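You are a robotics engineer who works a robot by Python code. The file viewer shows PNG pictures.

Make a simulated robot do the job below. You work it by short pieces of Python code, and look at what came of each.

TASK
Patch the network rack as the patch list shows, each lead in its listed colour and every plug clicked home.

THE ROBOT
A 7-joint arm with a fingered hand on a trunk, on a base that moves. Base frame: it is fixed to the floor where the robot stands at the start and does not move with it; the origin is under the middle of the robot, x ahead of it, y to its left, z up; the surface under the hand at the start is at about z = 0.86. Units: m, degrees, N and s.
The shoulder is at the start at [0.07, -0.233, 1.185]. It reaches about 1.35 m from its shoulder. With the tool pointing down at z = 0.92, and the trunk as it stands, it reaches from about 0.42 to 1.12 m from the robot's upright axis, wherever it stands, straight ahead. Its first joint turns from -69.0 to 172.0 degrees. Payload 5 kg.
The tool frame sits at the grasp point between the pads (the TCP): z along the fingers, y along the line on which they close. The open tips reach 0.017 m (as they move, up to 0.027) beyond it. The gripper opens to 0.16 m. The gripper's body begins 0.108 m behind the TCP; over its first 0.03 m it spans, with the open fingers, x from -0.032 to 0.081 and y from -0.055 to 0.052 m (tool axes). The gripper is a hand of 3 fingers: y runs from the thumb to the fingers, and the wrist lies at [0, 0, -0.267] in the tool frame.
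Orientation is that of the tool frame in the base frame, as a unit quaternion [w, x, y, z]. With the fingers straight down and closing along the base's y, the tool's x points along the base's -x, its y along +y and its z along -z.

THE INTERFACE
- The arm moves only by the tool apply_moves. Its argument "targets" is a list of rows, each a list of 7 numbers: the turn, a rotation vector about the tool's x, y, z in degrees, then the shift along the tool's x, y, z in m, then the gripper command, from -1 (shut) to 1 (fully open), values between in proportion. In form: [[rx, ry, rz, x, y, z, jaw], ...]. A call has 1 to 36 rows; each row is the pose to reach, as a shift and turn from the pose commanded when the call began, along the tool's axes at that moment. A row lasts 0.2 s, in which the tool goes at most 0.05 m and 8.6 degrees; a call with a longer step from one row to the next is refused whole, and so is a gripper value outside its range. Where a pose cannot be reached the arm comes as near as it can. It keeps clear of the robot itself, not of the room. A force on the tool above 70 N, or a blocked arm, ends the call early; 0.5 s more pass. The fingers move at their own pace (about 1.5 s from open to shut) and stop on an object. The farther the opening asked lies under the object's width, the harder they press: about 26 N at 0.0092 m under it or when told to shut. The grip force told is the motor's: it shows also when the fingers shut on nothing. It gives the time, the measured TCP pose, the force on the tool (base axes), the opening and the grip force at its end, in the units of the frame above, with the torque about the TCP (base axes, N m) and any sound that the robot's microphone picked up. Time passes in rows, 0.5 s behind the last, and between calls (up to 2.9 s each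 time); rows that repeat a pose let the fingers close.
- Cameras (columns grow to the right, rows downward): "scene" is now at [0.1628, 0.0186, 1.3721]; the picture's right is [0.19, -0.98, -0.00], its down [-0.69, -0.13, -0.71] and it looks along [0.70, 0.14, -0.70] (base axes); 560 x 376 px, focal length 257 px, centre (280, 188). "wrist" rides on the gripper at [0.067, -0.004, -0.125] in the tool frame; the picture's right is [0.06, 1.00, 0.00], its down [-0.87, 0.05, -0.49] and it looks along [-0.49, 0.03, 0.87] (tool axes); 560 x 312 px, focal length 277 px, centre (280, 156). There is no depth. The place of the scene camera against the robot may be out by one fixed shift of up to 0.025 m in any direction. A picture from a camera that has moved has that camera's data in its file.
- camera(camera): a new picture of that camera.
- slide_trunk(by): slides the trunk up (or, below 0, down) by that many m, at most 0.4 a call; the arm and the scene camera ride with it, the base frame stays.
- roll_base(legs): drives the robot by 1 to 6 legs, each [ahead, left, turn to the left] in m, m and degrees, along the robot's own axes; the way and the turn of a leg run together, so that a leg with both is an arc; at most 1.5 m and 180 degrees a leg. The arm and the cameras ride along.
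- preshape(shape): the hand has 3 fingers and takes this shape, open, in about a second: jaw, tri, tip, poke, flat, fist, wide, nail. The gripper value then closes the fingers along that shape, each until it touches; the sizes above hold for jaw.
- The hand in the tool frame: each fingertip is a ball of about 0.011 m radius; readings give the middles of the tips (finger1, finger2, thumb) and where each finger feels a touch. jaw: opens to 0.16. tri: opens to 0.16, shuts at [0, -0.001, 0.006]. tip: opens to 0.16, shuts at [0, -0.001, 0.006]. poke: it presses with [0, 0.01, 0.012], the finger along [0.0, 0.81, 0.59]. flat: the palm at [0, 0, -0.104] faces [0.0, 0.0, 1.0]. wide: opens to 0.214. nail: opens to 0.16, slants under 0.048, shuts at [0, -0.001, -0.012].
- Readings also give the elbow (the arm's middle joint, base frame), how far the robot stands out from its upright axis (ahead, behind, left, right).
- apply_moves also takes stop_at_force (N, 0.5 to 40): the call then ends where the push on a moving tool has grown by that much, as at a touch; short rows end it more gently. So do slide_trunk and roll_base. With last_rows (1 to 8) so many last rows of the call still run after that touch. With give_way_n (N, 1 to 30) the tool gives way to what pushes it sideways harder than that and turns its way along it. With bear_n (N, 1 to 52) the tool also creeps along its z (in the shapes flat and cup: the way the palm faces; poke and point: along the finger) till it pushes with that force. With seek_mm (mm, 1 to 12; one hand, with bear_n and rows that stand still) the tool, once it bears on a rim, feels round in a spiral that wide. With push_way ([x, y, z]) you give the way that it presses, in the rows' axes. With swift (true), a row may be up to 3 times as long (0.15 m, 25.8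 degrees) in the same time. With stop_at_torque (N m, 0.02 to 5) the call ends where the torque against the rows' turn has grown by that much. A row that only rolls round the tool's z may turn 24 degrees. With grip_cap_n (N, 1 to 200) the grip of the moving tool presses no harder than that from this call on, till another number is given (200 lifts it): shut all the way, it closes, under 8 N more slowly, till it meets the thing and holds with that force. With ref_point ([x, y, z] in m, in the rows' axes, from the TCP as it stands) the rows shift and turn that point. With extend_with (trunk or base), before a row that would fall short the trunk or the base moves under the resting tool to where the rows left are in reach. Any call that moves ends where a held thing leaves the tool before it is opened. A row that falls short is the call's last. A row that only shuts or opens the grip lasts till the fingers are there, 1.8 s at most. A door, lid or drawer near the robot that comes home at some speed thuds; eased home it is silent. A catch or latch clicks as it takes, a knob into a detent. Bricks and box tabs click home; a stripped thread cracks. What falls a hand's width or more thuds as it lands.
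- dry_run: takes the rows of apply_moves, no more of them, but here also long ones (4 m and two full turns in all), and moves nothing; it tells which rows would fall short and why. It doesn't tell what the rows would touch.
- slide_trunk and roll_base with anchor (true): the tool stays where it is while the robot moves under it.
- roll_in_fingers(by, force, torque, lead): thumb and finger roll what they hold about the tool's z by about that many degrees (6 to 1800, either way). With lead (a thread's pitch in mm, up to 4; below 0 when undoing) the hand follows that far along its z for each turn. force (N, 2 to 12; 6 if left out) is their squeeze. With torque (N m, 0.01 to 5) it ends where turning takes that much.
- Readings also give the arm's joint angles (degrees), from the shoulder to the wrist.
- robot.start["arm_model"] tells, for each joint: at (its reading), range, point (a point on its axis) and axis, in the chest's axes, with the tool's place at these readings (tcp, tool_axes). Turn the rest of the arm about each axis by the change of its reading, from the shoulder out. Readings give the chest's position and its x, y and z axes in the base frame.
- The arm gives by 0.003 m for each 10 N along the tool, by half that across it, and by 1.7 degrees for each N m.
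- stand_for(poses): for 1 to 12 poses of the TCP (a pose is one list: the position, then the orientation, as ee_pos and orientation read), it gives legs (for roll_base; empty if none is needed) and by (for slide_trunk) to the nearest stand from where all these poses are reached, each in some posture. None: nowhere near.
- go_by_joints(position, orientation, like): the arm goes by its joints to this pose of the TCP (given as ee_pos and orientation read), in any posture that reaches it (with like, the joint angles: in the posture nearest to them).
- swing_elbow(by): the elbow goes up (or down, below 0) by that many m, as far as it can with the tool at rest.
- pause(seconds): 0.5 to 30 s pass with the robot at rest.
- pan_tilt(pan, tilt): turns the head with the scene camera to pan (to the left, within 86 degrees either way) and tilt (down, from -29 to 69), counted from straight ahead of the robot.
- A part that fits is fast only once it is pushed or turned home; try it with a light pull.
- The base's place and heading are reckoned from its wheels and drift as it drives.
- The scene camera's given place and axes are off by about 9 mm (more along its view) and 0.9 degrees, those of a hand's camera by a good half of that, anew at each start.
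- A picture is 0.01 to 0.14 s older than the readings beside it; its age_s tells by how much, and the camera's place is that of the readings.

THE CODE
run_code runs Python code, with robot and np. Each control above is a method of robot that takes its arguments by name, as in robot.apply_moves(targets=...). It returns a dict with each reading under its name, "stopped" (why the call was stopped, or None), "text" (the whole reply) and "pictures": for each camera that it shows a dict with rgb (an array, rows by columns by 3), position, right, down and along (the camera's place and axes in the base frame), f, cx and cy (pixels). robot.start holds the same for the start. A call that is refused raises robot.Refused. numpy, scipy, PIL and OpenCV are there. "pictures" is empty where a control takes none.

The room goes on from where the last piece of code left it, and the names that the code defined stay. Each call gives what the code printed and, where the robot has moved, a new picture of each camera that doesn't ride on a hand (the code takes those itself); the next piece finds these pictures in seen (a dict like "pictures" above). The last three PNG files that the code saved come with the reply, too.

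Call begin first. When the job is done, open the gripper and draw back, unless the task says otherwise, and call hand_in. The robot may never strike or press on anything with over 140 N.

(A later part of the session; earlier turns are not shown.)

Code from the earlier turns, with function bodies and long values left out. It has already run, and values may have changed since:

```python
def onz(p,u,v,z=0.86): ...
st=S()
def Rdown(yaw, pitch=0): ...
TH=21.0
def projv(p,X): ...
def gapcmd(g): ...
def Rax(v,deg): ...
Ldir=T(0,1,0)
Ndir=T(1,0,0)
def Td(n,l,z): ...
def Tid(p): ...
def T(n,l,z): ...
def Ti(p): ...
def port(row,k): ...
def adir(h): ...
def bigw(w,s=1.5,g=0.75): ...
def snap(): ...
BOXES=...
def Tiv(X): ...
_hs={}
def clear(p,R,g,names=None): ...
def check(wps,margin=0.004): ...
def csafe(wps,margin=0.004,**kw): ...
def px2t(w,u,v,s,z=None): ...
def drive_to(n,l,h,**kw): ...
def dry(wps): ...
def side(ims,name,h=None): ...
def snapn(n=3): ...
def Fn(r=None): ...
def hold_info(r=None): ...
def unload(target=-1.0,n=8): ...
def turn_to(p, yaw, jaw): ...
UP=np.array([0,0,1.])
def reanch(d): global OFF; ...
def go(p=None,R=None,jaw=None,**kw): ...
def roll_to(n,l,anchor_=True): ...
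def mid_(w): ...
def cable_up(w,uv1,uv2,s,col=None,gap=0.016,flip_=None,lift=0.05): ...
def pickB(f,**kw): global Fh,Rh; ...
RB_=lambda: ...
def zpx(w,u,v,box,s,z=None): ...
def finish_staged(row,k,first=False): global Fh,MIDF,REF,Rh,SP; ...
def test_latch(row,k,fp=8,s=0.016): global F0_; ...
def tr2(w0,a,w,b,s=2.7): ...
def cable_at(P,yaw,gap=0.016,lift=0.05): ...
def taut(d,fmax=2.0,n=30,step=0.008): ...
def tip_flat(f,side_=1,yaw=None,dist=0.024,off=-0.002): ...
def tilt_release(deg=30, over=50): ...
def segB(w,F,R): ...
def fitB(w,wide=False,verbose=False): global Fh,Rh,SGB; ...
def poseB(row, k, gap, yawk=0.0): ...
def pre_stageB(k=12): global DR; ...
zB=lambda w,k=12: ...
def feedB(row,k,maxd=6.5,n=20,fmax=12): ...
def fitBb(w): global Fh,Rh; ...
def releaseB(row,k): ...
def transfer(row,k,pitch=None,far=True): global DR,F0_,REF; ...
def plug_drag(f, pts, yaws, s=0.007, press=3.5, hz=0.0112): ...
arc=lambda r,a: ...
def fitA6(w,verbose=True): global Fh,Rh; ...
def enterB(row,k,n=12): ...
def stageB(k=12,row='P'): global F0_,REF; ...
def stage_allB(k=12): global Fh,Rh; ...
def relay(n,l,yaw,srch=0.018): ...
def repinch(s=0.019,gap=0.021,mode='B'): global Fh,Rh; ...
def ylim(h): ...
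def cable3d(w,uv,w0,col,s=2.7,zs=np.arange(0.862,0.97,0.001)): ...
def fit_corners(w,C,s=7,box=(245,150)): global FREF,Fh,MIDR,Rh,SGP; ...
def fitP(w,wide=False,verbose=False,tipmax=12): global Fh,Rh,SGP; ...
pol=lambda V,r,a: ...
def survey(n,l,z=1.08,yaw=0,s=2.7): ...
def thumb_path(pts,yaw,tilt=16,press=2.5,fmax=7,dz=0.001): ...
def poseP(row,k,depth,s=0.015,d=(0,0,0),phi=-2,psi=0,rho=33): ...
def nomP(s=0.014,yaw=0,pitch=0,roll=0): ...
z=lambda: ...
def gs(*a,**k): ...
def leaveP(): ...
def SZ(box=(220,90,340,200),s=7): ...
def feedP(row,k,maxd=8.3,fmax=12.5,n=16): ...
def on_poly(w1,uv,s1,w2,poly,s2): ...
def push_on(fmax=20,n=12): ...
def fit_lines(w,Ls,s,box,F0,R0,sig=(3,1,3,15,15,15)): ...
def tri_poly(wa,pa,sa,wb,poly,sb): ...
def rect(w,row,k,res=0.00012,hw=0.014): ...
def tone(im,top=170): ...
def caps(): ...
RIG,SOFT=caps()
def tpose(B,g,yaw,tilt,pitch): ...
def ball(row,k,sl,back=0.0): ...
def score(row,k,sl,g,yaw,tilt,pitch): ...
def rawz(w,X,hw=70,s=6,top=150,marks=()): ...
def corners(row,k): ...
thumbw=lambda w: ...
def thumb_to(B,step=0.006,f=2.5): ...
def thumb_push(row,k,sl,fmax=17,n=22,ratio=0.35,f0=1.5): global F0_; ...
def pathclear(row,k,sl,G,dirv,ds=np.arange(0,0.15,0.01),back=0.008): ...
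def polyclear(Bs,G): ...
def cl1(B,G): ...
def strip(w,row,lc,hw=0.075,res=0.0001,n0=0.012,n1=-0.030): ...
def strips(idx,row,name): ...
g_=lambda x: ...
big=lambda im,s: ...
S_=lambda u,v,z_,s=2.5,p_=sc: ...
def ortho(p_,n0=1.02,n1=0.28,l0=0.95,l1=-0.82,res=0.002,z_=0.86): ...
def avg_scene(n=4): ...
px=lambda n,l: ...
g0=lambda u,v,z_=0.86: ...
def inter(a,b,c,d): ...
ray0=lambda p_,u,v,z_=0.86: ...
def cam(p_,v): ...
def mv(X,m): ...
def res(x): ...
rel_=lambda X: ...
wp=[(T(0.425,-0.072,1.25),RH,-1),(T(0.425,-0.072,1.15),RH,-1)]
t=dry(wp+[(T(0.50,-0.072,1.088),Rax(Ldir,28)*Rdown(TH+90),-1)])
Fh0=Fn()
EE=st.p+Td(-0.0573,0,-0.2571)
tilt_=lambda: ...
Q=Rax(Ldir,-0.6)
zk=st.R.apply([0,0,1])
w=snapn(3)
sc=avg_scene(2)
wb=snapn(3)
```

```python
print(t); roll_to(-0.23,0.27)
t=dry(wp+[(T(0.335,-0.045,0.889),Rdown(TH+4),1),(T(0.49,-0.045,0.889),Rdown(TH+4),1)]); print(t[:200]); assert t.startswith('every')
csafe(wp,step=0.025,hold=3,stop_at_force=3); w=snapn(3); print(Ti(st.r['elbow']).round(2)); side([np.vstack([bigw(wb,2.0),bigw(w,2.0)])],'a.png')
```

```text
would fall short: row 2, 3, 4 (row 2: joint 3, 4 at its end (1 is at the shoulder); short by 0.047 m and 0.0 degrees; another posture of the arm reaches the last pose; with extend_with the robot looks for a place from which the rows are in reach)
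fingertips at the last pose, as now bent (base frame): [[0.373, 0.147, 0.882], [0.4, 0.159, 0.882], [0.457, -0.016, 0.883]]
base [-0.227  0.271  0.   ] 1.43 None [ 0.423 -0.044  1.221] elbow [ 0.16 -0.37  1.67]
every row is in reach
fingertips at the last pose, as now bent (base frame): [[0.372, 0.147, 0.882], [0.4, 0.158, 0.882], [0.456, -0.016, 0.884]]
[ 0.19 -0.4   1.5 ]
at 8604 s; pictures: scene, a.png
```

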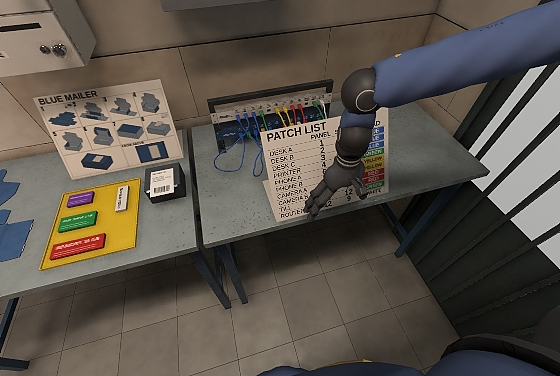

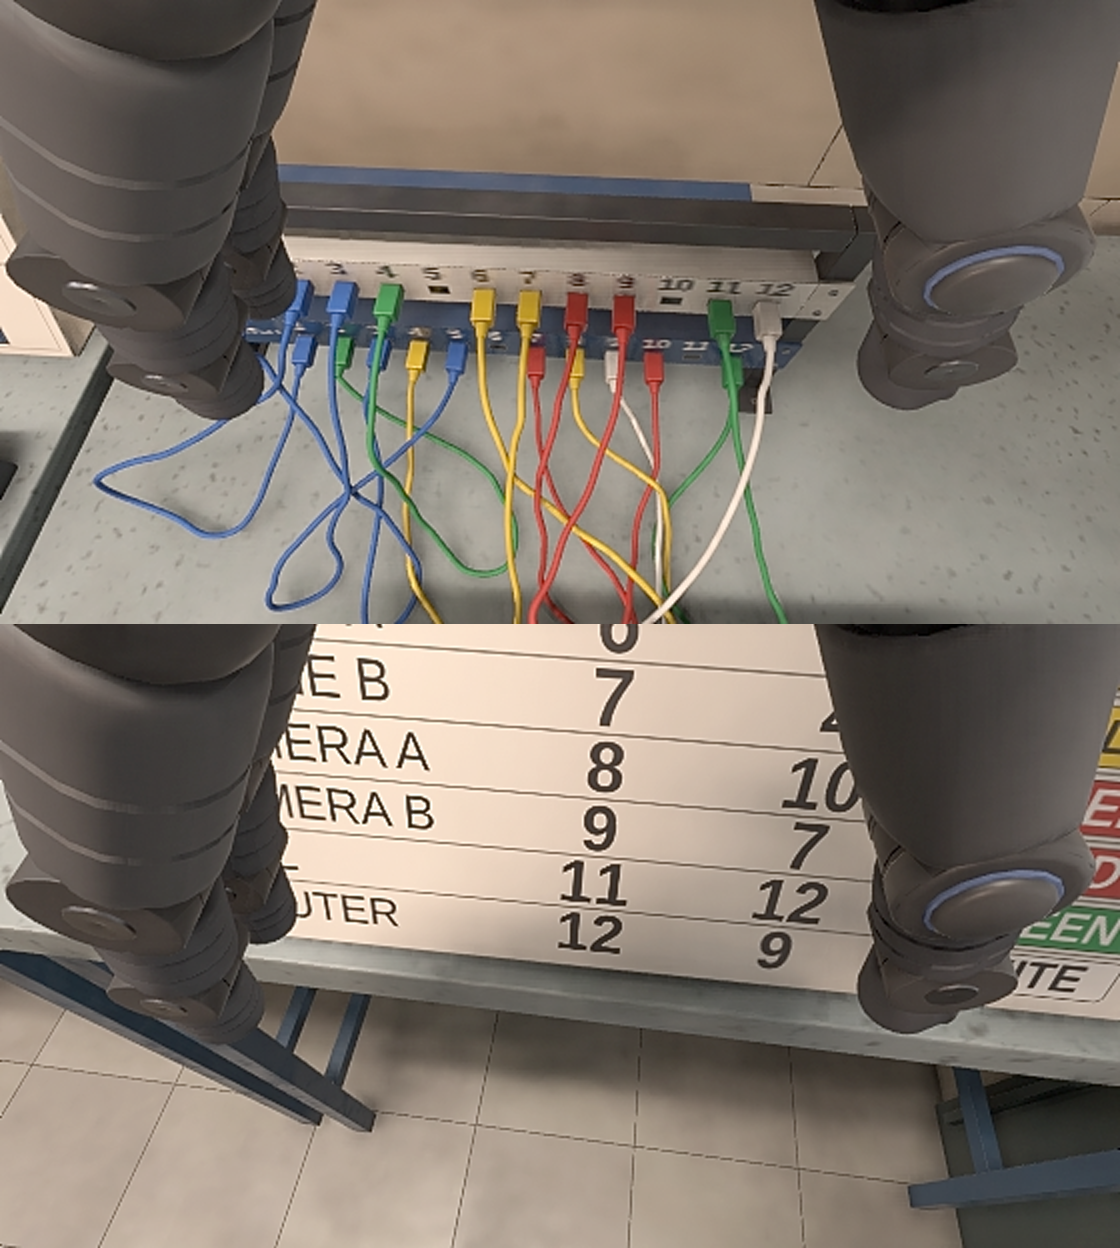

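```python
print('sign edge',px2t(w,320,941+5-624,2,0.861),px2t(w,850,993-624,2,0.861),'table edge',px2t(w,320,963-624,2,0.86),px2t(w,850,1022-624,2,0.86))
gs(T(0.335,-0.045,0.890),step=0.012,hold=3,f=2); F0_=Fn(); print(F0_.round(1))
for n_ in (0.355,0.37,0.385,0.40,0.415,0.43):
    r=go(T(n_,-0.045,0.890),step=0.004,hold=2,stop_at_force=8); print(n_,(Fn()-F0_).round(1),r['stopped']); hold_info()
    if r['stopped']: break
w=snapn(2); sc=avg_scene(2); side([bigw(w,1.5),tone(big(sc['rgb'][70:280,180:460].astype('f4'),2.6),230)],'a.png')
```

```text
sign edge [0.3717 0.0751 0.861 ] [ 0.3788 -0.1681  0.861 ] table edge [0.3635 0.0726 0.86  ] [ 0.3652 -0.1668  0.86  ]
[0.  0.3 0. ]
0.355 [-0.2 -0.4 -0.2] None
gap 0.1601 F 0.2 [ 90.4  91.4 -91.6] []
0.37 [-1.1  0.1  0.4] None
gap 0.1596 F 0.1 [ 90.4  92.2 -91.6] [None, [-24.0, 90.0, 11.0], None]
0.385 [-1.1 -0.5  0.7] None
gap 0.1601 F 0.0 [ 90.4  89.9 -91.6] [None, [-23.0, 89.0, 11.0], [-9.0, -97.0, 12.0]]
0.4 [-1.9 -0.6  2.3] None
gap 0.159 F 0.1 [ 90.4  91.  -91.6] [None, [-23.0, 90.0, 10.0], [-9.0, -100.0, 14.0]]
0.415 [-1.7 -0.4  1.5] None
gap 0.1598 F 0.1 [ 90.4  90.9 -91.9] [None, [-23.0, 90.0, 12.0], [-10.0, -93.0, 10.0]]
0.43 [-2.  -0.1  1.8] None
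gap 0.1595 F 0.1 [ 90.4  90.9 -91.6] [None, [-24.0, 91.0, 11.0], [-9.0, -100.0, 13.0]]
at 8617 s; pictures: scene, a.png
```

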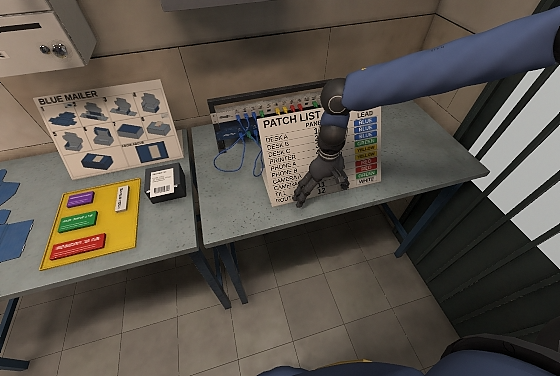

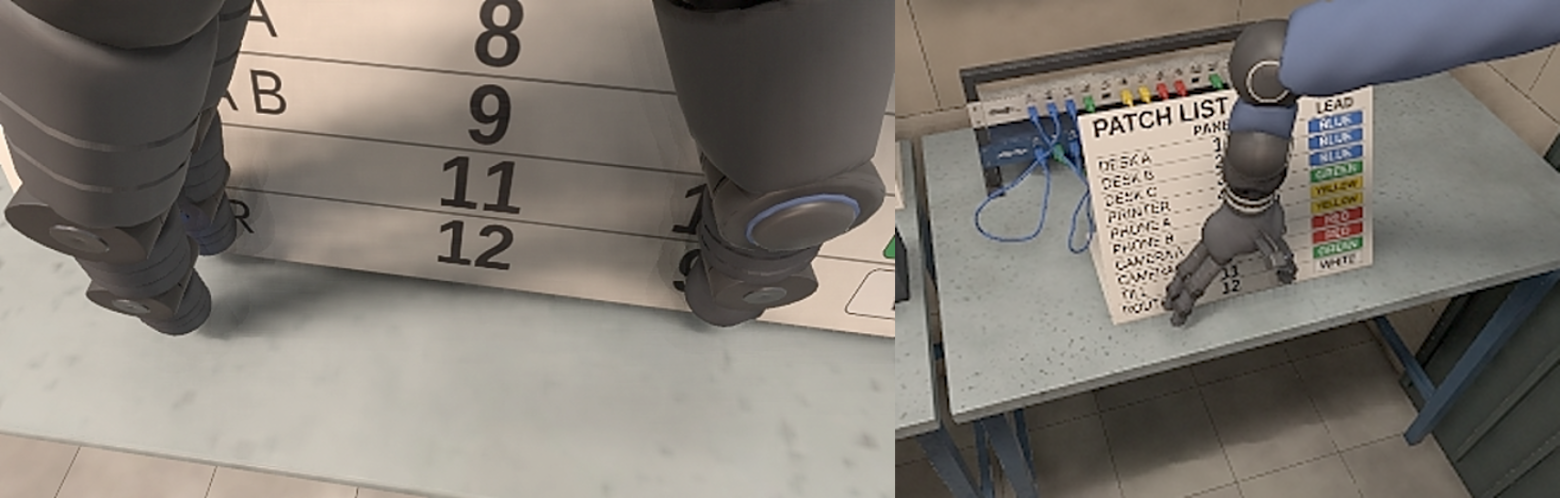

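```python
for n_ in (0.443,0.455,0.465,0.474,0.482):
    r=go(T(n_,-0.045,0.890),step=0.004,hold=2,stop_at_force=5); f=Fn()-F0_; print(n_,f.round(1),r['stopped'])
    if r['stopped'] or f[0]<-5.5: break
gs(st.p+Td(-0.04,0,0.004),step=0.008,hold=1); gs(st.p+Td(-0.02,0,0.10),step=0.02,hold=3); w=snapn(3)
csafe([(T(0.45,-0.045,1.22),Rdown(TH),1)],stop_at_force=3); w1=snapn(2)
RI2=Rax(Ldir,-12)*Rdown(TH+180); csafe(turn_to(T(0.55,-0.03,1.23),180,gapcmd(0.14)),stop_at_force=3); wp=[(T(0.70,-0.02,1.19),RI2,gapcmd(0.14))]; print(dry(wp)[:40],check(wp))
csafe(wp,step=0.025,hold=3,stop_at_force=3); w2=snapn(4); side([big(w2['rgb'].astype('u1'),2.7)],'a.png'); side([bigw(w,1.4),bigw(w1,1.4)],'b.png')
```

```text
0.443 [-3.6 -0.2  3.6] None
0.455 [-2.1 -1.2  0.7] None
0.465 [-1.7 -0.6  1.3] None
0.474 [-2.3 -0.7  2. ] None
0.482 [-3.3 -0.1  3.1] None
every row is in reach
fingertips at the  (0.0692, 'cabinet', 10)
at 8653 s; pictures: scene, a.png, b.png
```

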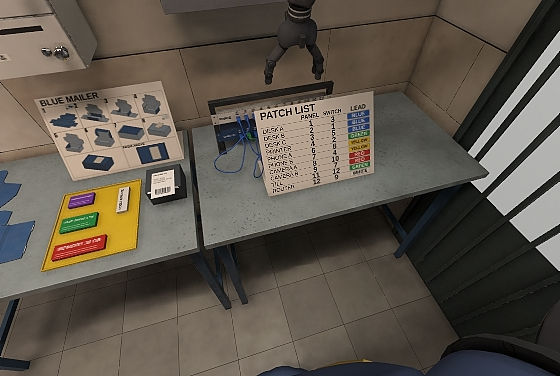

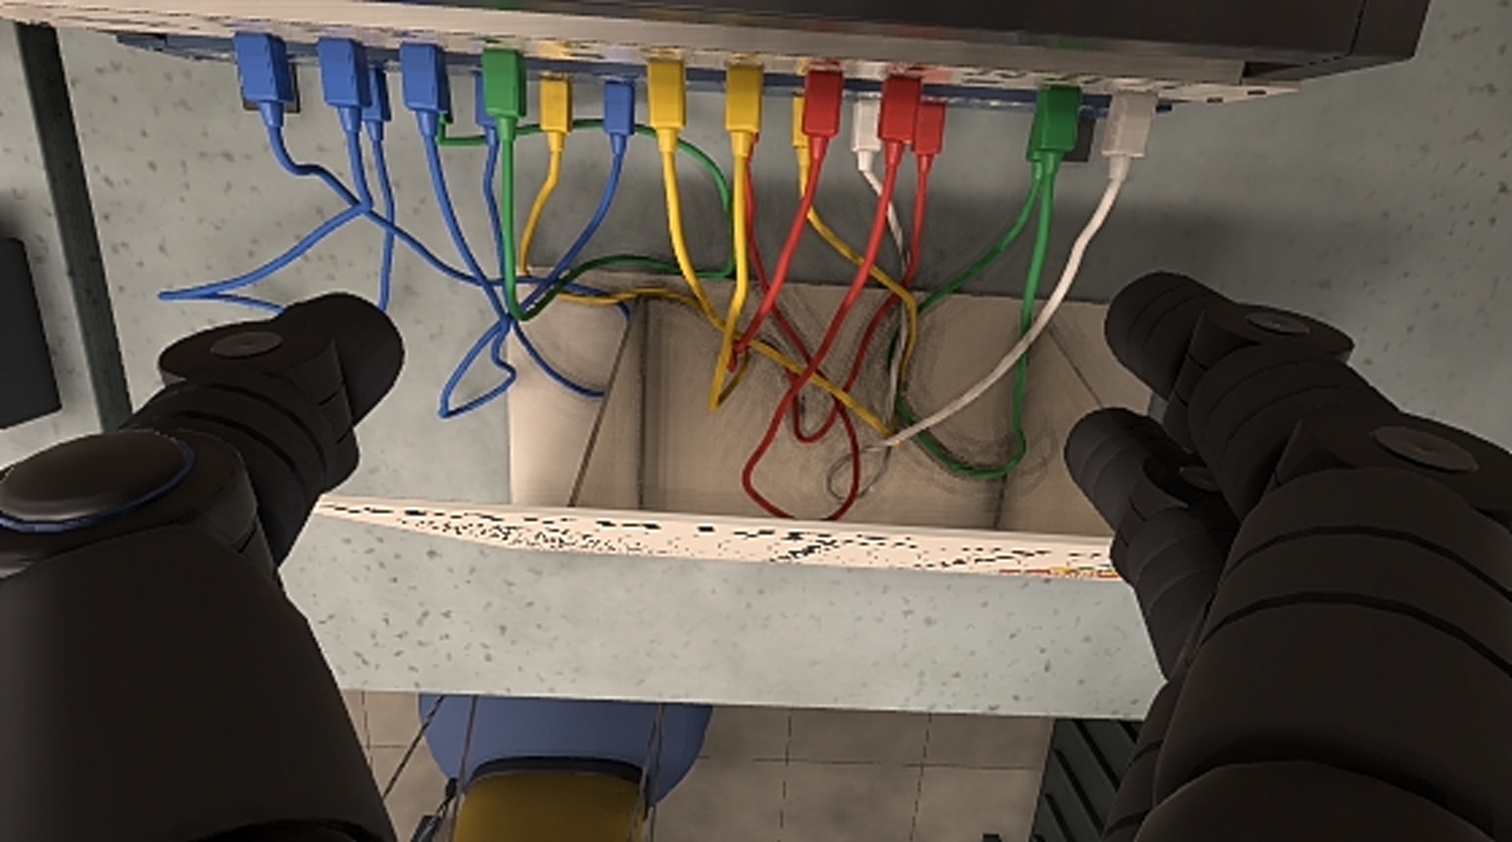

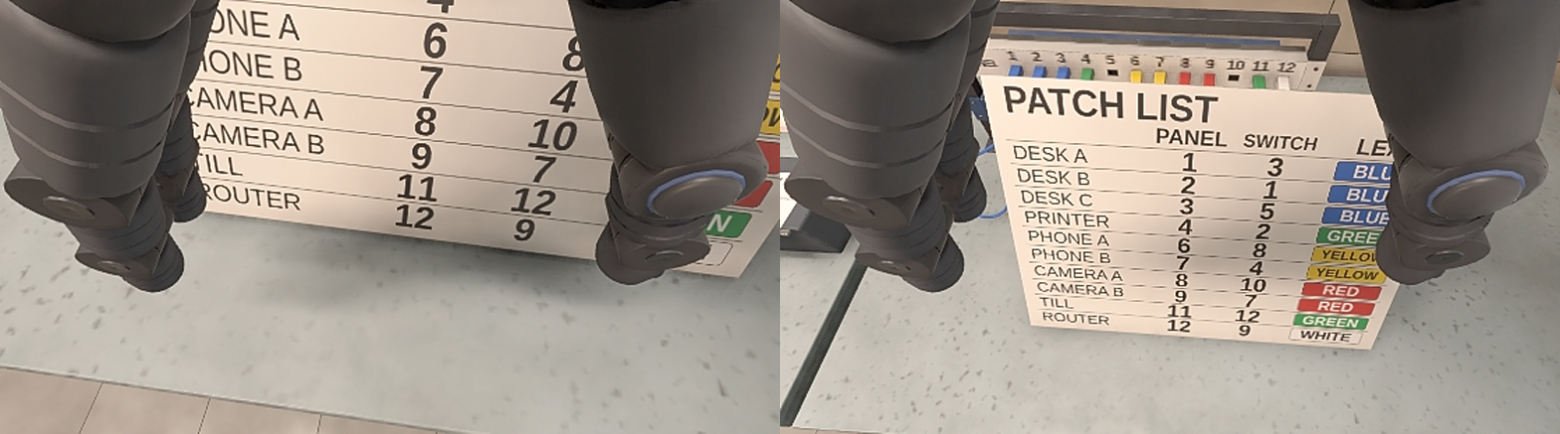

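```python
s_=1.4*780/784; a_,b_=px2t(w1,252,325,s_,0.861),px2t(w1,591,350,s_,0.861); print('sign corners',a_.round(3),b_.round(3),'centre',((a_+b_)/2).round(3),'yaw',np.degrees(np.arctan2(b_[0]-a_[0],a_[1]-b_[1])).round(1))
print('ports now',px2t(w1,1113-780,73,s_,1.012).round(3),Ti(port('P',5)).round(3),px2t(w1,1234-780,79,s_,1.012).round(3),Ti(port('P',10)).round(3))
RI3=Rax(Ldir,-16)*Rdown(TH+180); INS=[]; j=gapcmd(0.12)
for l in (0.20,0.155,0.11,0.02,-0.025,-0.125):
    csafe([(T(0.715,l,1.165),RI3,j)],step=0.02,hold=3,stop_at_force=2.5); INS.append((l,snapn(5)))
def strips(idx,row,name):
    out=[]
    for i in idx:
        l,w=INS[i]; im=tone(strip(w,row,l,hw=0.11,res=0.00015,n0=0.012,n1=-0.034),200).copy()
        for y in range(0,306,33): im[y,::6]=(255,0,255)
        out.append(im)
    side([np.vstack(out)],name)
strips((2,3,5),'P','a.png'); strips((0,2,3,5),'S','b.png')
```

```text
sign corners [0.493 0.134 0.861] [ 0.486 -0.288  0.861] centre [ 0.489 -0.077  0.861] yaw -1.0
ports now [0.782 0.049 1.012] [0.782 0.049 1.012] [ 0.78  -0.106  1.012] [ 0.782 -0.105  1.012]
at 8680 s; pictures: scene, a.png, b.png
```

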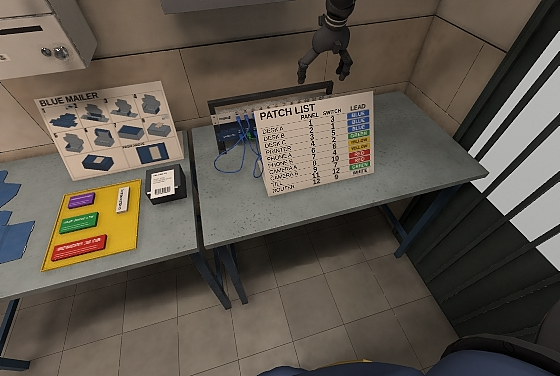

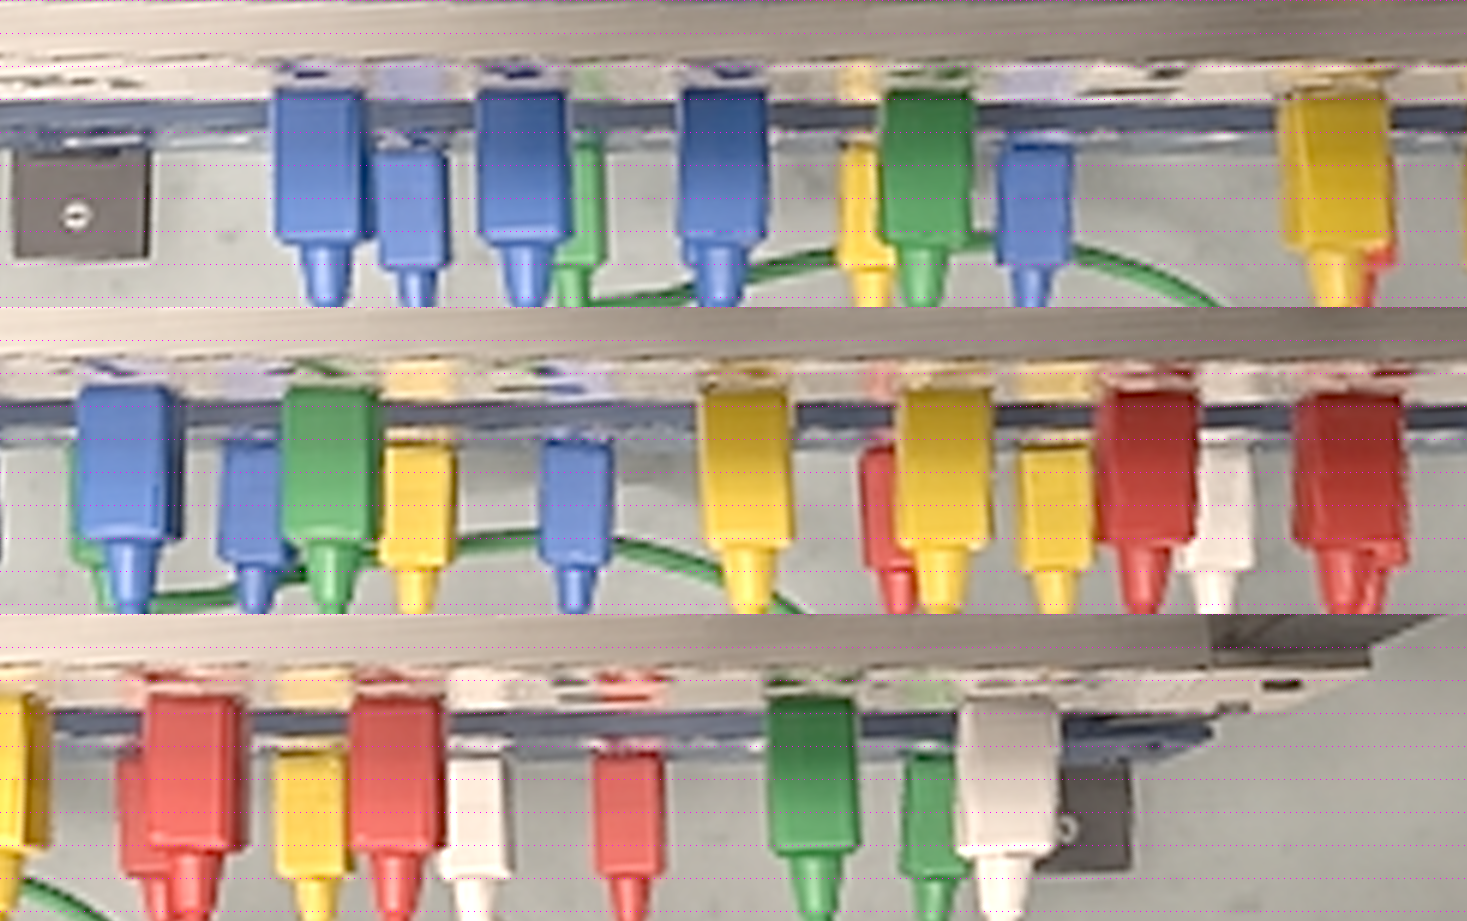

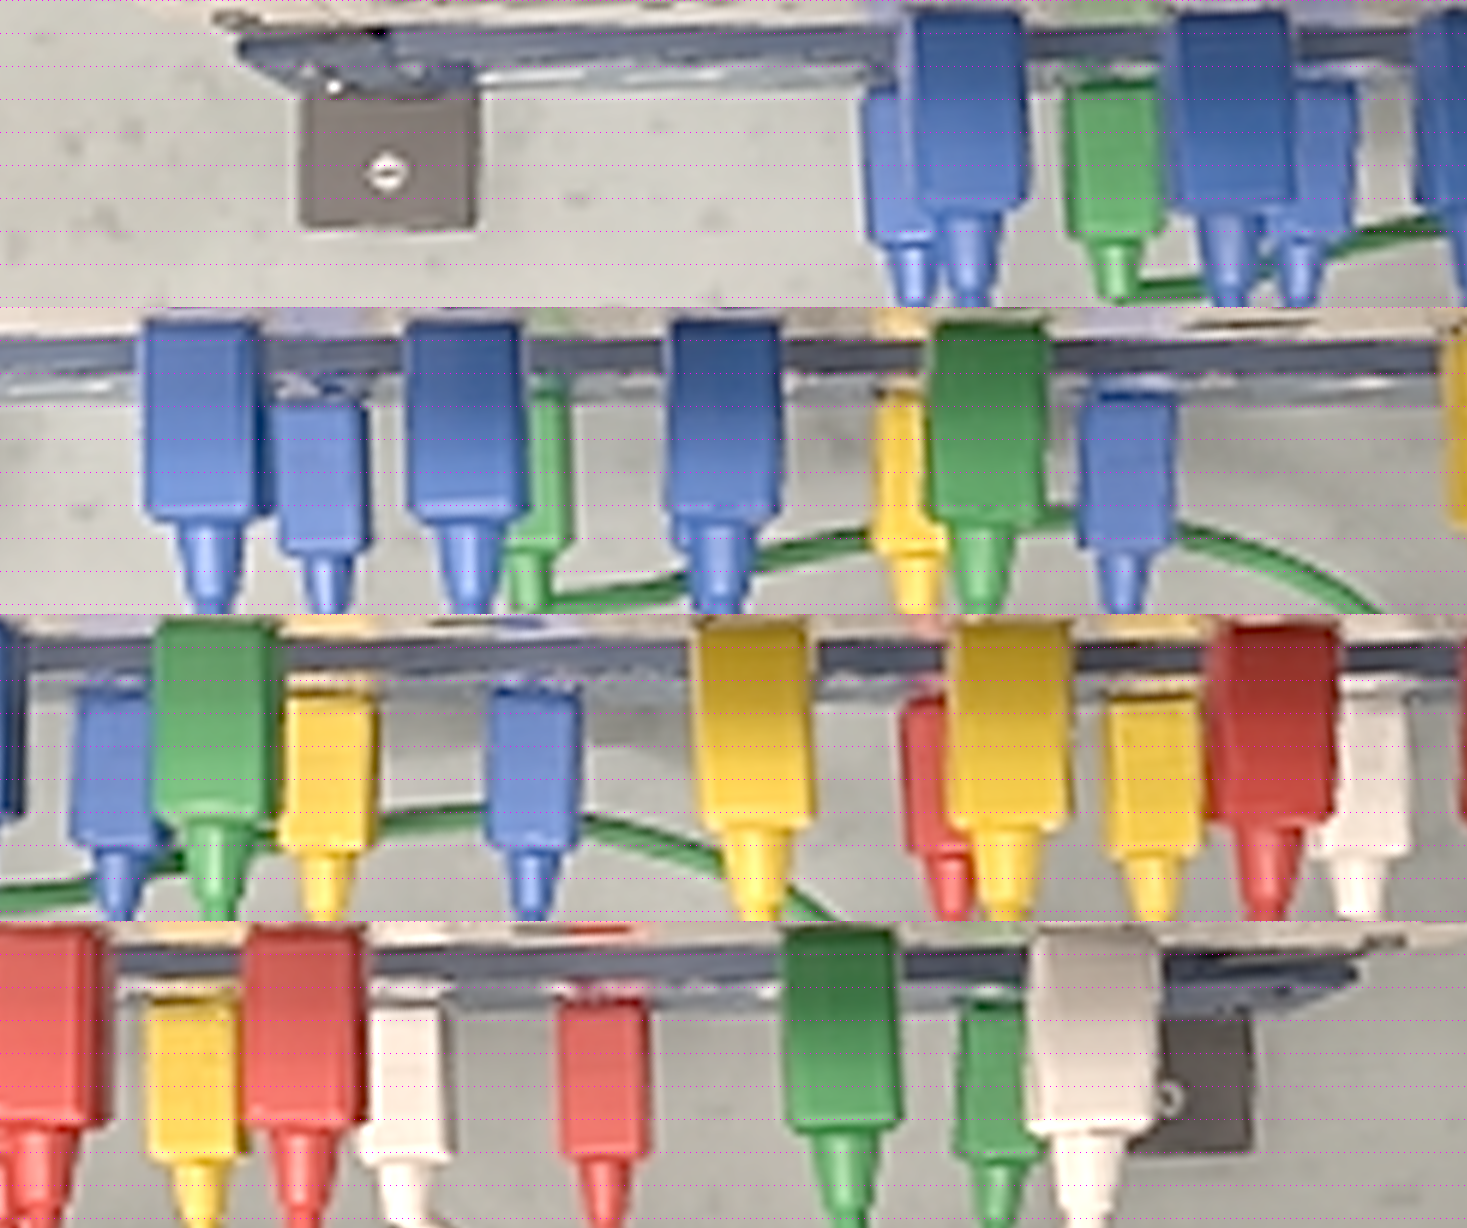

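```python
side([np.vstack([tone(big(INS[i][1]['rgb'][0:170,130:430].astype('f4'),3.5),200) for i in (0,2)])],'a.png')
```

```text
at 8680 s; pictures: a.png
```

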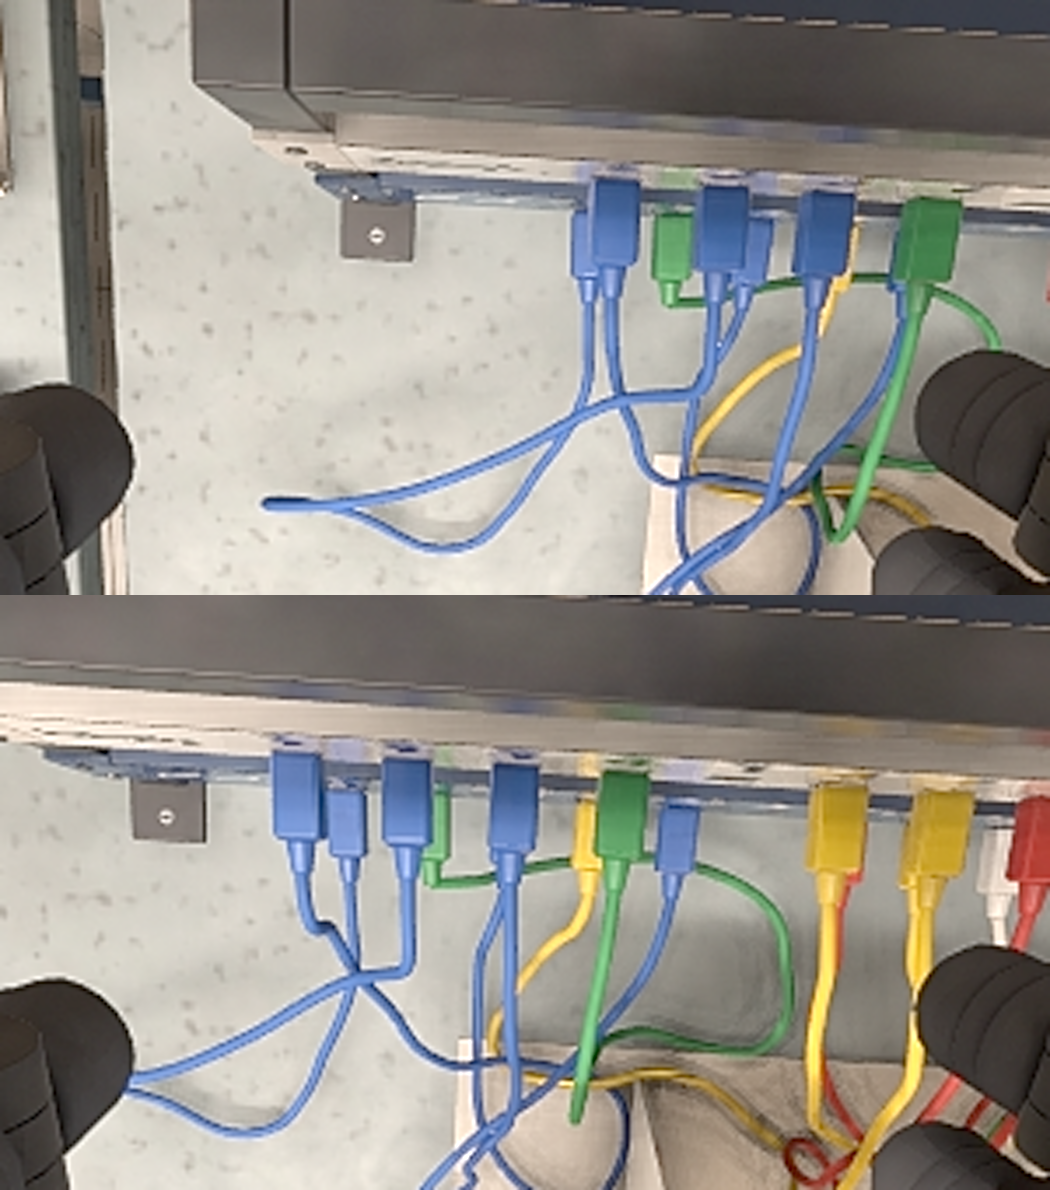

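```python
def tri_raw(pa,poly):
    wa,wb_=INS[0][1],INS[2][1]; out=[]; poly=np.array([(130+u/3.5,(v-595)/3.5) for u,v in poly]); D=np.concatenate([np.linspace(poly[i],poly[i+1],30) for i in range(len(poly)-1)])
    for u,v in pa:
        X=np.array([onz(wa,130+u/3.5,v/3.5,z_) for z_ in np.arange(0.86,1.03,0.001)]); d=np.linalg.norm(projv(wb_,X)[:,None]-D[None],axis=2).min(1); i=d.argmin(); out.append([*Ti(X[i]),d[i]])
    return np.round(out,3)
c2=tri_raw([(714,300),(711,370),(630,400),(560,428),(480,468),(400,495)],[(407,870),(408,965),(360,977),(300,1000),(220,1050),(135,1082)]); print(c2)
c1=tri_raw([(610,300),(615,370),(630,425),(660,480)],[(302,875),(312,925),(335,938),(365,985),(415,1045),(450,1063),(520,1063)]); print(c1)
cs=tri_raw([(587,300),(588,380),(565,440),(500,530)],[(349,885),(356,960),(340,1030),(305,1110),(260,1133)]); print(cs)
```

```text
[[0.75  0.141 1.011 0.116]
 [0.729 0.141 1.013 0.266]
 [0.716 0.159 0.977 0.139]
 [0.706 0.183 0.976 0.213]
 [0.688 0.21  0.96  0.271]
 [0.675 0.239 0.95  0.005]]
[[0.748 0.172 1.01  0.538]
 [0.726 0.166 0.98  0.162]
 [0.705 0.156 0.953 0.095]
 [0.671 0.128 0.864 0.057]]
[[0.749 0.172 0.923 1.989]
 [0.719 0.169 0.921 0.142]
 [0.693 0.176 0.911 0.167]
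 [0.646 0.201 0.876 0.054]]
at 8680 s; pictures: none, as the robot has not moved
```

```python
def chainpts(P,tag,r=0.0025):
    P=np.array(P); return [[*(a+(b-a)*t),r,tag] for a,b in zip(P[:-1],P[1:]) for t in np.arange(0,1,0.2)]
SOFT=np.array([x for x in SOFT if x[4] not in(1,2,101)]+chainpts(list(c2[:,:3])+[[0.665,0.28,0.92],[0.66,0.27,0.87]],2)+chainpts(c1[:,:3],1)+chainpts(cs[:,:3],101))
SG=np.array([[0.489+0.156*t,l,0.86+0.26*t] for t in np.linspace(0,1,40) for l in np.arange(-0.288,0.1341,0.007)]+[[0.489+0.175*u*(1-t)+0.156*t*0.65,0.05,0.86+0.17*t] for t in np.linspace(0,1,15) for u in np.linspace(0,1,15)])
from scipy.spatial import cKDTree; SGT=cKDTree(SG)
BOXES['switch']=([0.782,-0.222,0.909],[1.0,0.275,0.958]); BOXES['panel']=([0.782,-0.222,0.993],[0.822,0.275,1.042]); BOXES['bar']=([0.784,-0.222,1.068],[0.812,0.275,1.095]); BOXES['postL']=([0.784,0.245,0.86],[0.812,0.275,1.09]); BOXES['footL']=([0.757,0.245,0.86],[0.8,0.277,0.864])
def tipv(g,which): return np.array([0,-0.012-g/2,0.005]) if which=='t' else np.array([-0.015,0.011+g/2,0.006])
def tpose2(B,g,yaw,tilt,pitch,which):
    R=Rax(Ldir,-pitch)*Rax(adir(yaw),tilt)*Rdown(TH+yaw); return B-R.apply(tipv(g,which)),R
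def cl2(B,G,me=None):
    q,R=tpose2(B,*G); cb=clear(q,R,G[0]); S=_hs[round(G[0],3)]; X=Tiv(q+R.apply(S[:,:3])); tip=np.linalg.norm(S[:,:3]-tipv(G[0],G[4]),axis=1)<0.0135
    D=np.linalg.norm(X[:,None]-RIG[None,:,:3],axis=2)-S[:,3:]-RIG[None,:,3]; E_=np.linalg.norm(X[:,None]-SOFT[None,:,:3],axis=2)-S[:,3:]-SOFT[None,:,3]
    if me: D[np.ix_(tip,RIG[:,4]==me)]=9; E_[np.ix_(tip,SOFT[:,4]==me)]=9
    return cb[0],D.min(),E_.min(),(SGT.query(X)[0]-S[:,3]).min()
DR=np.zeros(3); out=[]
for which,yaws,tilts in (('t',(135,150,165,180,195,210),(15,25,35,45,55,65)),('f',(-45,-30,-15,0,15),(-15,-25,-35,-45,-55,-65))):
  for g in (0.07,0.10,0.16):
    for yaw in yaws:
      for tilt in tilts:
        for pitch in (0,10,20,30):
            G=(g,yaw,tilt,pitch,which); c=cl2(ball('S',1,1,-0.003),G,101); out.append((round(min(c[0]-0.004,c[1]+0.002,c[2]+0.004,c[3]-0.012)*1000,1),G,np.round(np.array(c)*1000).tolist()))
out.sort(key=lambda x:-x[0]); print(*([o for o in out if o[1][4]=='t'][:6]+[o for o in out if o[1][4]=='f'][:6]),sep='\n')
```

```text
(12.3, (0.1, 195, 65, 20, 't'), [16.0, 12.0, 17.0, 65.0])
(12.3, (0.16, 195, 65, 20, 't'), [16.0, 14.0, 20.0, 33.0])
(11.8, (0.1, 195, 65, 30, 't'), [16.0, 12.0, 17.0, 55.0])
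(11.4, (0.1, 195, 55, 30, 't'), [15.0, 13.0, 15.0, 47.0])
(10.8, (0.1, 210, 65, 20, 't'), [15.0, 11.0, 15.0, 64.0])
(10.8, (0.16, 210, 65, 20, 't'), [15.0, 13.0, 16.0, 39.0])
(12.3, (0.16, -15, -35, 10, 'f'), [16.0, 15.0, 10.0, 35.0])
(10.2, (0.1, -15, -45, 20, 'f'), [14.0, 13.0, 8.0, 42.0])
(9.5, (0.1, -15, -55, 30, 'f'), [14.0, 12.0, 8.0, 36.0])
(np.float64(8.8), (0.1, 15, -65, 0, 'f'), [14.0, 10.0, 5.0, 93.0])
(np.float64(8.4), (0.16, -15, -35, 20, 'f'), [18.0, 13.0, 10.0, 20.0])
(np.float64(8.0), (0.1, -15, -45, 30, 'f'), [16.0, 12.0, 4.0, 32.0])
at 8680 s; pictures: none, as the robot has not moved
```

```python
G1=(0.10,195,55,30,'t'); j=gapcmd(0.10)
B1=[T(0.70,0.27,1.10),T(0.725,0.25,1.03),T(0.737,0.228,0.985),T(0.741,0.205,0.957),ball('S',1,1,0.006)+Td(0,0.003,0.003)]
pc=[np.round(np.array(cl2(a+(b-a)*t,G1))*1000).astype(int).tolist() for a,b in zip(B1[:-1],B1[1:]) for t in (0,0.5,1)]; print(pc); R1_=tpose2(B1[0],*G1)[1]
wp=[(T(0.70,0.0,1.20),RI3,j),(T(0.66,0.24,1.21),Rdown(TH+185),j)]+[(tpose2(B,*G1)[0],R1_,j) for B in B1]; t=dry(wp); print(t[:300]); print(check(wp))
```

```text
[[71, 119, 123, 82], [58, 88, 92, 55], [44, 65, 68, 46], [44, 65, 68, 46], [38, 52, 52, 41], [33, 46, 39, 43], [33, 46, 39, 43], [31, 42, 31, 42], [28, 24, 29, 42], [28, 24, 29, 42], [26, 12, 18, 40], [24, 0, 6, 40]]
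would fall short: row 9, 10, 11, 12, 13 (row 9: joint 3, 5 at its end (1 is at the shoulder); short by 0.006 m and 8.0 degrees; the last pose is in reach with the trunk moved by 0.05 m; with extend_with the robot looks for a place from which the rows are in reach)
fingertips at the last pose, as now
(0.0244, 'switch', 57)
at 8680 s; pictures: scene
```

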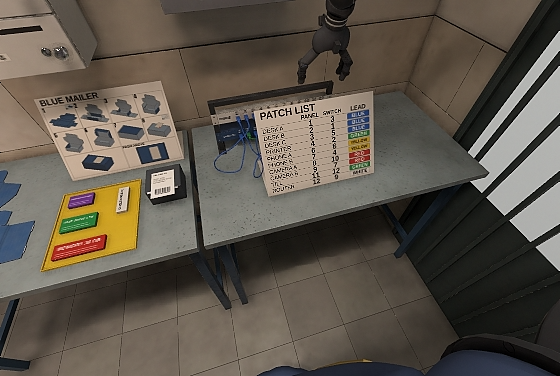

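```python
csafe([(T(0.70,-0.08,1.22),RI3,j),(T(0.58,0.05,1.25),Rdown(TH+180),j)],stop_at_force=3)
drive_to(-0.12,0.53,0)
wp=[(T(0.66,0.24,1.21),Rdown(TH+185),j)]+[(tpose2(B,*G1)[0],R1_,j) for B in B1]; t=dry(wp); print(t[:300]); print(check(wp))
csafe([(T(0.66,0.22,1.21),Rax(Ldir,-20)*Rdown(TH+180),gapcmd(0.12)),(T(0.71,0.20,1.165),Rax(Ldir,-20)*Rdown(TH+180),gapcmd(0.12))],step=0.02,hold=3,stop_at_force=3); w=snapn(4)
side([rawz(w,port('S',1)-Ndir*0.02,marks=corners('S',1)+corners('S',2)+corners('P',1)+corners('P',3),s=6,top=200)],'a.png')
```

```text
base [-0.119  0.539  0.   ] -0.6 None tcp [0.682 0.296 1.247] elbow [0.36 0.02 1.7 ]
would fall short: row 5, 6, 7, 8, 9 (row 5: joint 3, 5 at its end (1 is at the shoulder); short by 0.008 m and 9.0 degrees; another posture of the arm reaches the last pose; with extend_with the robot looks for a place from which the rows are in reach)
fingertips at the last pose, as now bent (base 
(0.0244, 'switch', 36)
at 8701 s; pictures: scene, a.png
```

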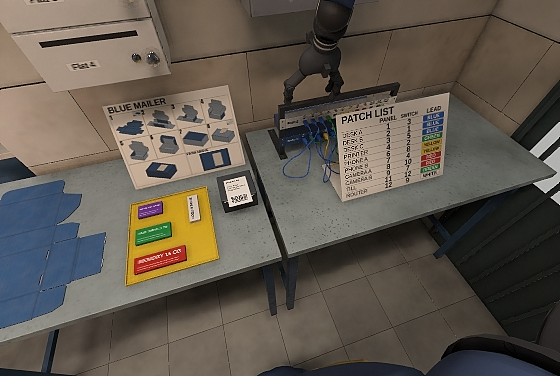

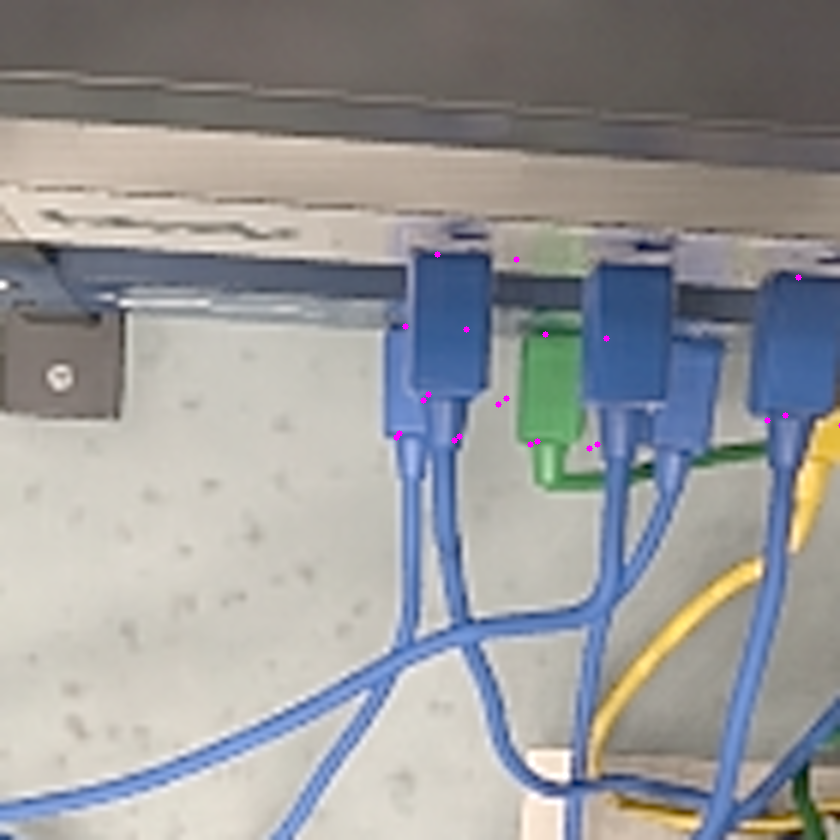

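```python
reanch((0.0003,0.0035)); res_=[]
cands=[o for o in out if o[0]>=5][:40]
for sc_,G,c in cands:
    R_=tpose2(B1[0],*G)[1]; jj=gapcmd(G[0])
    pre=[(T(0.66,0.24,1.21),Rdown(TH+180),jj)]+([] if G[4]=='t' else [(T(0.62,0.26,1.23),Rdown(TH+90),jj),(T(0.62,0.26,1.23),Rdown(TH),jj)])
    t=dry(pre+[(tpose2(B,*G)[0],R_,jj) for B in (B1[0],B1[2],B1[4])])
    if t.startswith('every'): res_.append((sc_,G,c))
print(len(cands),*res_,sep='\n')
```

```text
40
(12.3, (0.16, -15, -35, 10, 'f'), [16.0, 15.0, 10.0, 35.0])
(np.float64(10.7), (0.16, 195, 45, 30, 't'), [15.0, 14.0, 19.0, 23.0])
(np.float64(10.6), (0.1, 180, 45, 30, 't'), [16.0, 12.0, 7.0, 44.0])
(10.2, (0.1, -15, -45, 20, 'f'), [14.0, 13.0, 8.0, 42.0])
(8.6, (0.16, 195, 45, 20, 't'), [13.0, 15.0, 21.0, 39.0])
(np.float64(8.4), (0.16, -15, -35, 20, 'f'), [18.0, 13.0, 10.0, 20.0])
(np.float64(8.0), (0.1, 195, 45, 30, 't'), [15.0, 6.0, 5.0, 48.0])
(np.float64(8.0), (0.1, -15, -45, 30, 'f'), [16.0, 12.0, 4.0, 32.0])
(np.float64(7.7), (0.16, 0, -35, 10, 'f'), [18.0, 11.0, 4.0, 35.0])
(np.float64(7.6), (0.16, -15, -25, 10, 'f'), [18.0, 10.0, 10.0, 20.0])
(7.2, (0.16, -15, -45, 10, 'f'), [11.0, 14.0, 9.0, 30.0])
(7.1, (0.1, -30, -45, 30, 'f'), [11.0, 12.0, 9.0, 27.0])
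(np.float64(7.1), (0.1, 0, -45, 10, 'f'), [14.0, 11.0, 3.0, 65.0])
(np.float64(7.1), (0.16, 0, -45, 10, 'f'), [17.0, 11.0, 3.0, 49.0])
(np.float64(6.1), (0.16, 0, -35, 20, 'f'), [18.0, 10.0, 3.0, 18.0])
(5.9, (0.07, -15, -55, 30, 'f'), [10.0, 11.0, 8.0, 54.0])
(5.9, (0.1, -45, -35, 30, 'f'), [10.0, 12.0, 4.0, 24.0])
at 8701 s; pictures: scene
```

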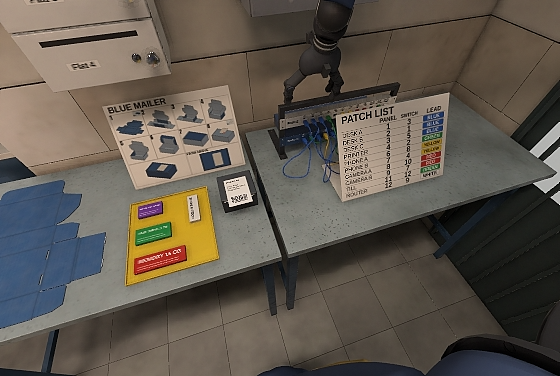

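```python
G1=(0.11,187,45,28,'t'); j=gapcmd(0.11)
B1=[T(0.705,0.28,1.10),T(0.728,0.255,1.03),T(0.739,0.23,0.985),T(0.742,0.207,0.957),ball('S',1,1,0.006)+Td(0,0.003,0.003)]
pc=np.array([np.round(np.array(cl2(a+(b-a)*t,G1))*1000).astype(int) for a,b in zip(B1[:-1],B1[1:]) for t in (0,0.5,0.9)]); print(pc.T); R1_=tpose2(B1[0],*G1)[1]
assert pc[:,0].min()>10 and pc[:,2].min()>2 and pc[:,3].min()>20
wp=[(T(0.69,0.26,1.21),Rax(Ldir,-20)*Rdown(TH+183),j)]+[(tpose2(B,*G1)[0],R1_,j) for B in B1]; t=dry(wp); print(t[:100]); assert t.startswith('every')
csafe(wp[:2],step=0.02,hold=3,stop_at_force=2.5); w=snap(); off=B1[0]-thumbw(w); print(Tid(off)*1000,Ti(st.r['elbow']).round(2))
for B in B1[1:]: gs(tpose2(B,*G1)[0]+off,R1_,step=0.008,hold=1,f=2.5)
go(hold=2); w=snapn(4); print(Fn().round(1),Tid(thumbw(w)-ball('S',1,1))*1000); side([rawz(w,port('S',1)-Ndir*0.02,marks=corners('S',1)+corners('S',2)+[thumbw(w)],s=5),tone(big(avg_scene(2)['rgb'][40:240,180:460].astype('f4'),3),230)],'a.png')
```

```text
[[ 66  55  43  41  36  32  31  29  27  27  26  25]
 [126  95  74  70  55  48  47  43  30  26  14   4]
 [130  98  77  73  56  44  41  33  31  30  19   9]
 [ 68  42  34  32  29  31  32  30  30  30  32  35]]
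every row is in reach
fingertips at the last pose, as now bent (base frame): [[0.598, 0.275, 1.04], 
[ 1.1878  0.4676 -0.7881] [0.45 0.26 1.71]
[ 0.1 -0.1  0.1] [-4.9124  1.9966  3.8393]
at 8718 s; pictures: scene, a.png
```

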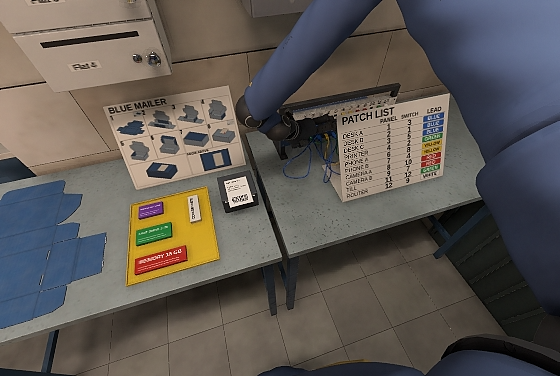

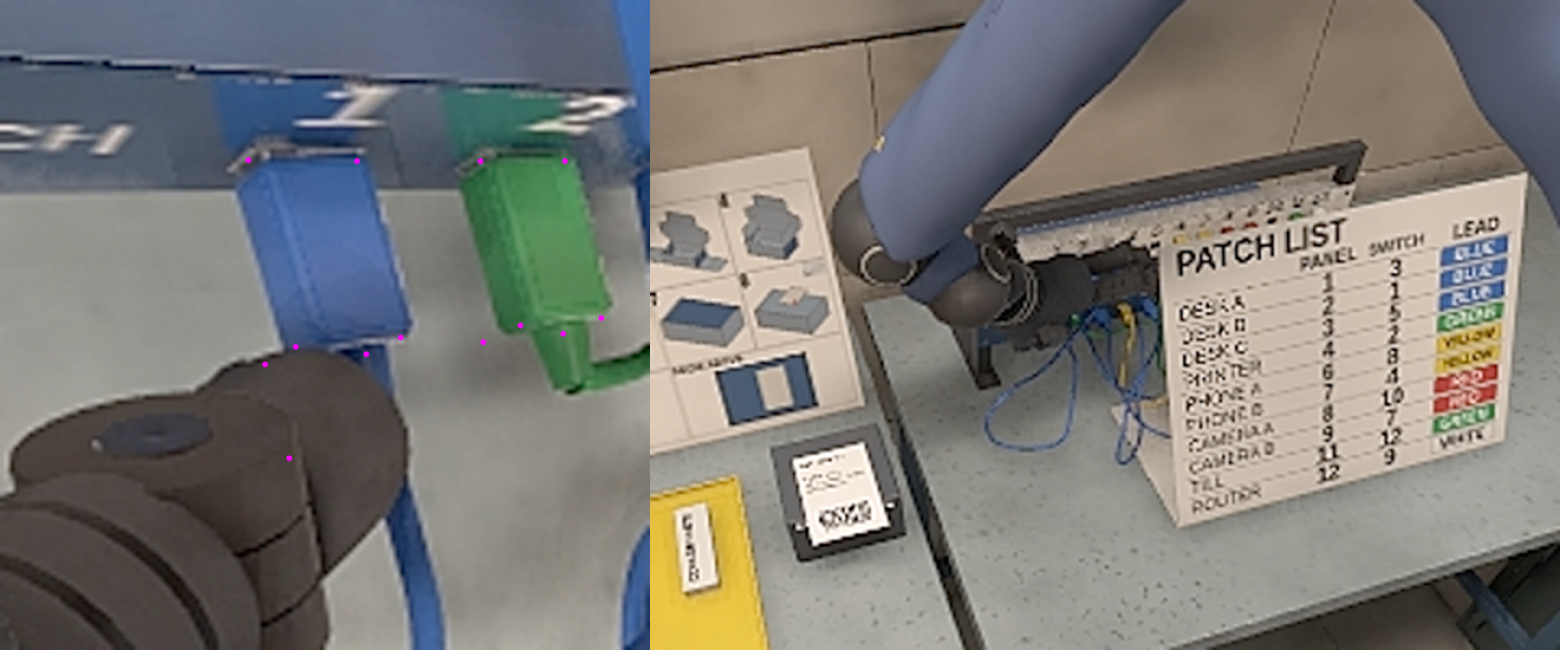

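```python
DR=np.array([0.0005,-0.001,0.0005]); w=thumb_to(ball('S',1,1,0.0045)); print(Fn().round(1))
thumb_push('S',1,1,fmax=16,ratio=0.28,f0=1.3); unload(); gs(st.p+Td(-0.006,0.004,0.004),step=0.005,hold=2); w=snapn(4); side([rawz(w,port('S',1)-Ndir*0.02,marks=corners('S',1)+corners('S',2),s=6)],'a.png')
```

```text
[-0.1  0.   0.1]
seat [-6.5 -3.1 -3.8] [0.7 0.8 1.2]
[-4.9 -2.5 -2.5] F[-1.8  1.   1.4] 
[-4.8 -2.  -3.2] F[-2.6  1.4  1.6] 
[-4.4 -1.9 -2.9] F[-3.4  1.3  0.9] 
[-3.7 -1.9 -3.6] F[-4.2  1.5  1.3] 
[-3.7 -2.2 -3.3] F[-5.7  2.3  1.4] 
[-2.6 -2.6 -3.4] F[-8.1  2.2  2.3] 
[-2.1 -2.  -4.1] F[-9.1  1.7  2. ] 
[-2.1 -1.4 -2.7] F[-10.5   2.    2.5] 
[-1.7 -2.1 -2.1] F[-11.5   2.3   2.4] 
[-2.  -1.6 -3.2] F[-12.5   2.2   2.5] 
[-1.  -0.9 -3.5] F[-15.    3.    3.9] 
[-1.3 -0.8 -3.1] F[-16.5   4.6   4.6]  snapped False
gap 0.1109 F 0.0 [ 64.5  65.7 -67.1] [None, None, [6.0, -68.0, 11.0]]
at 8737 s; pictures: scene, b.png, a.png
```

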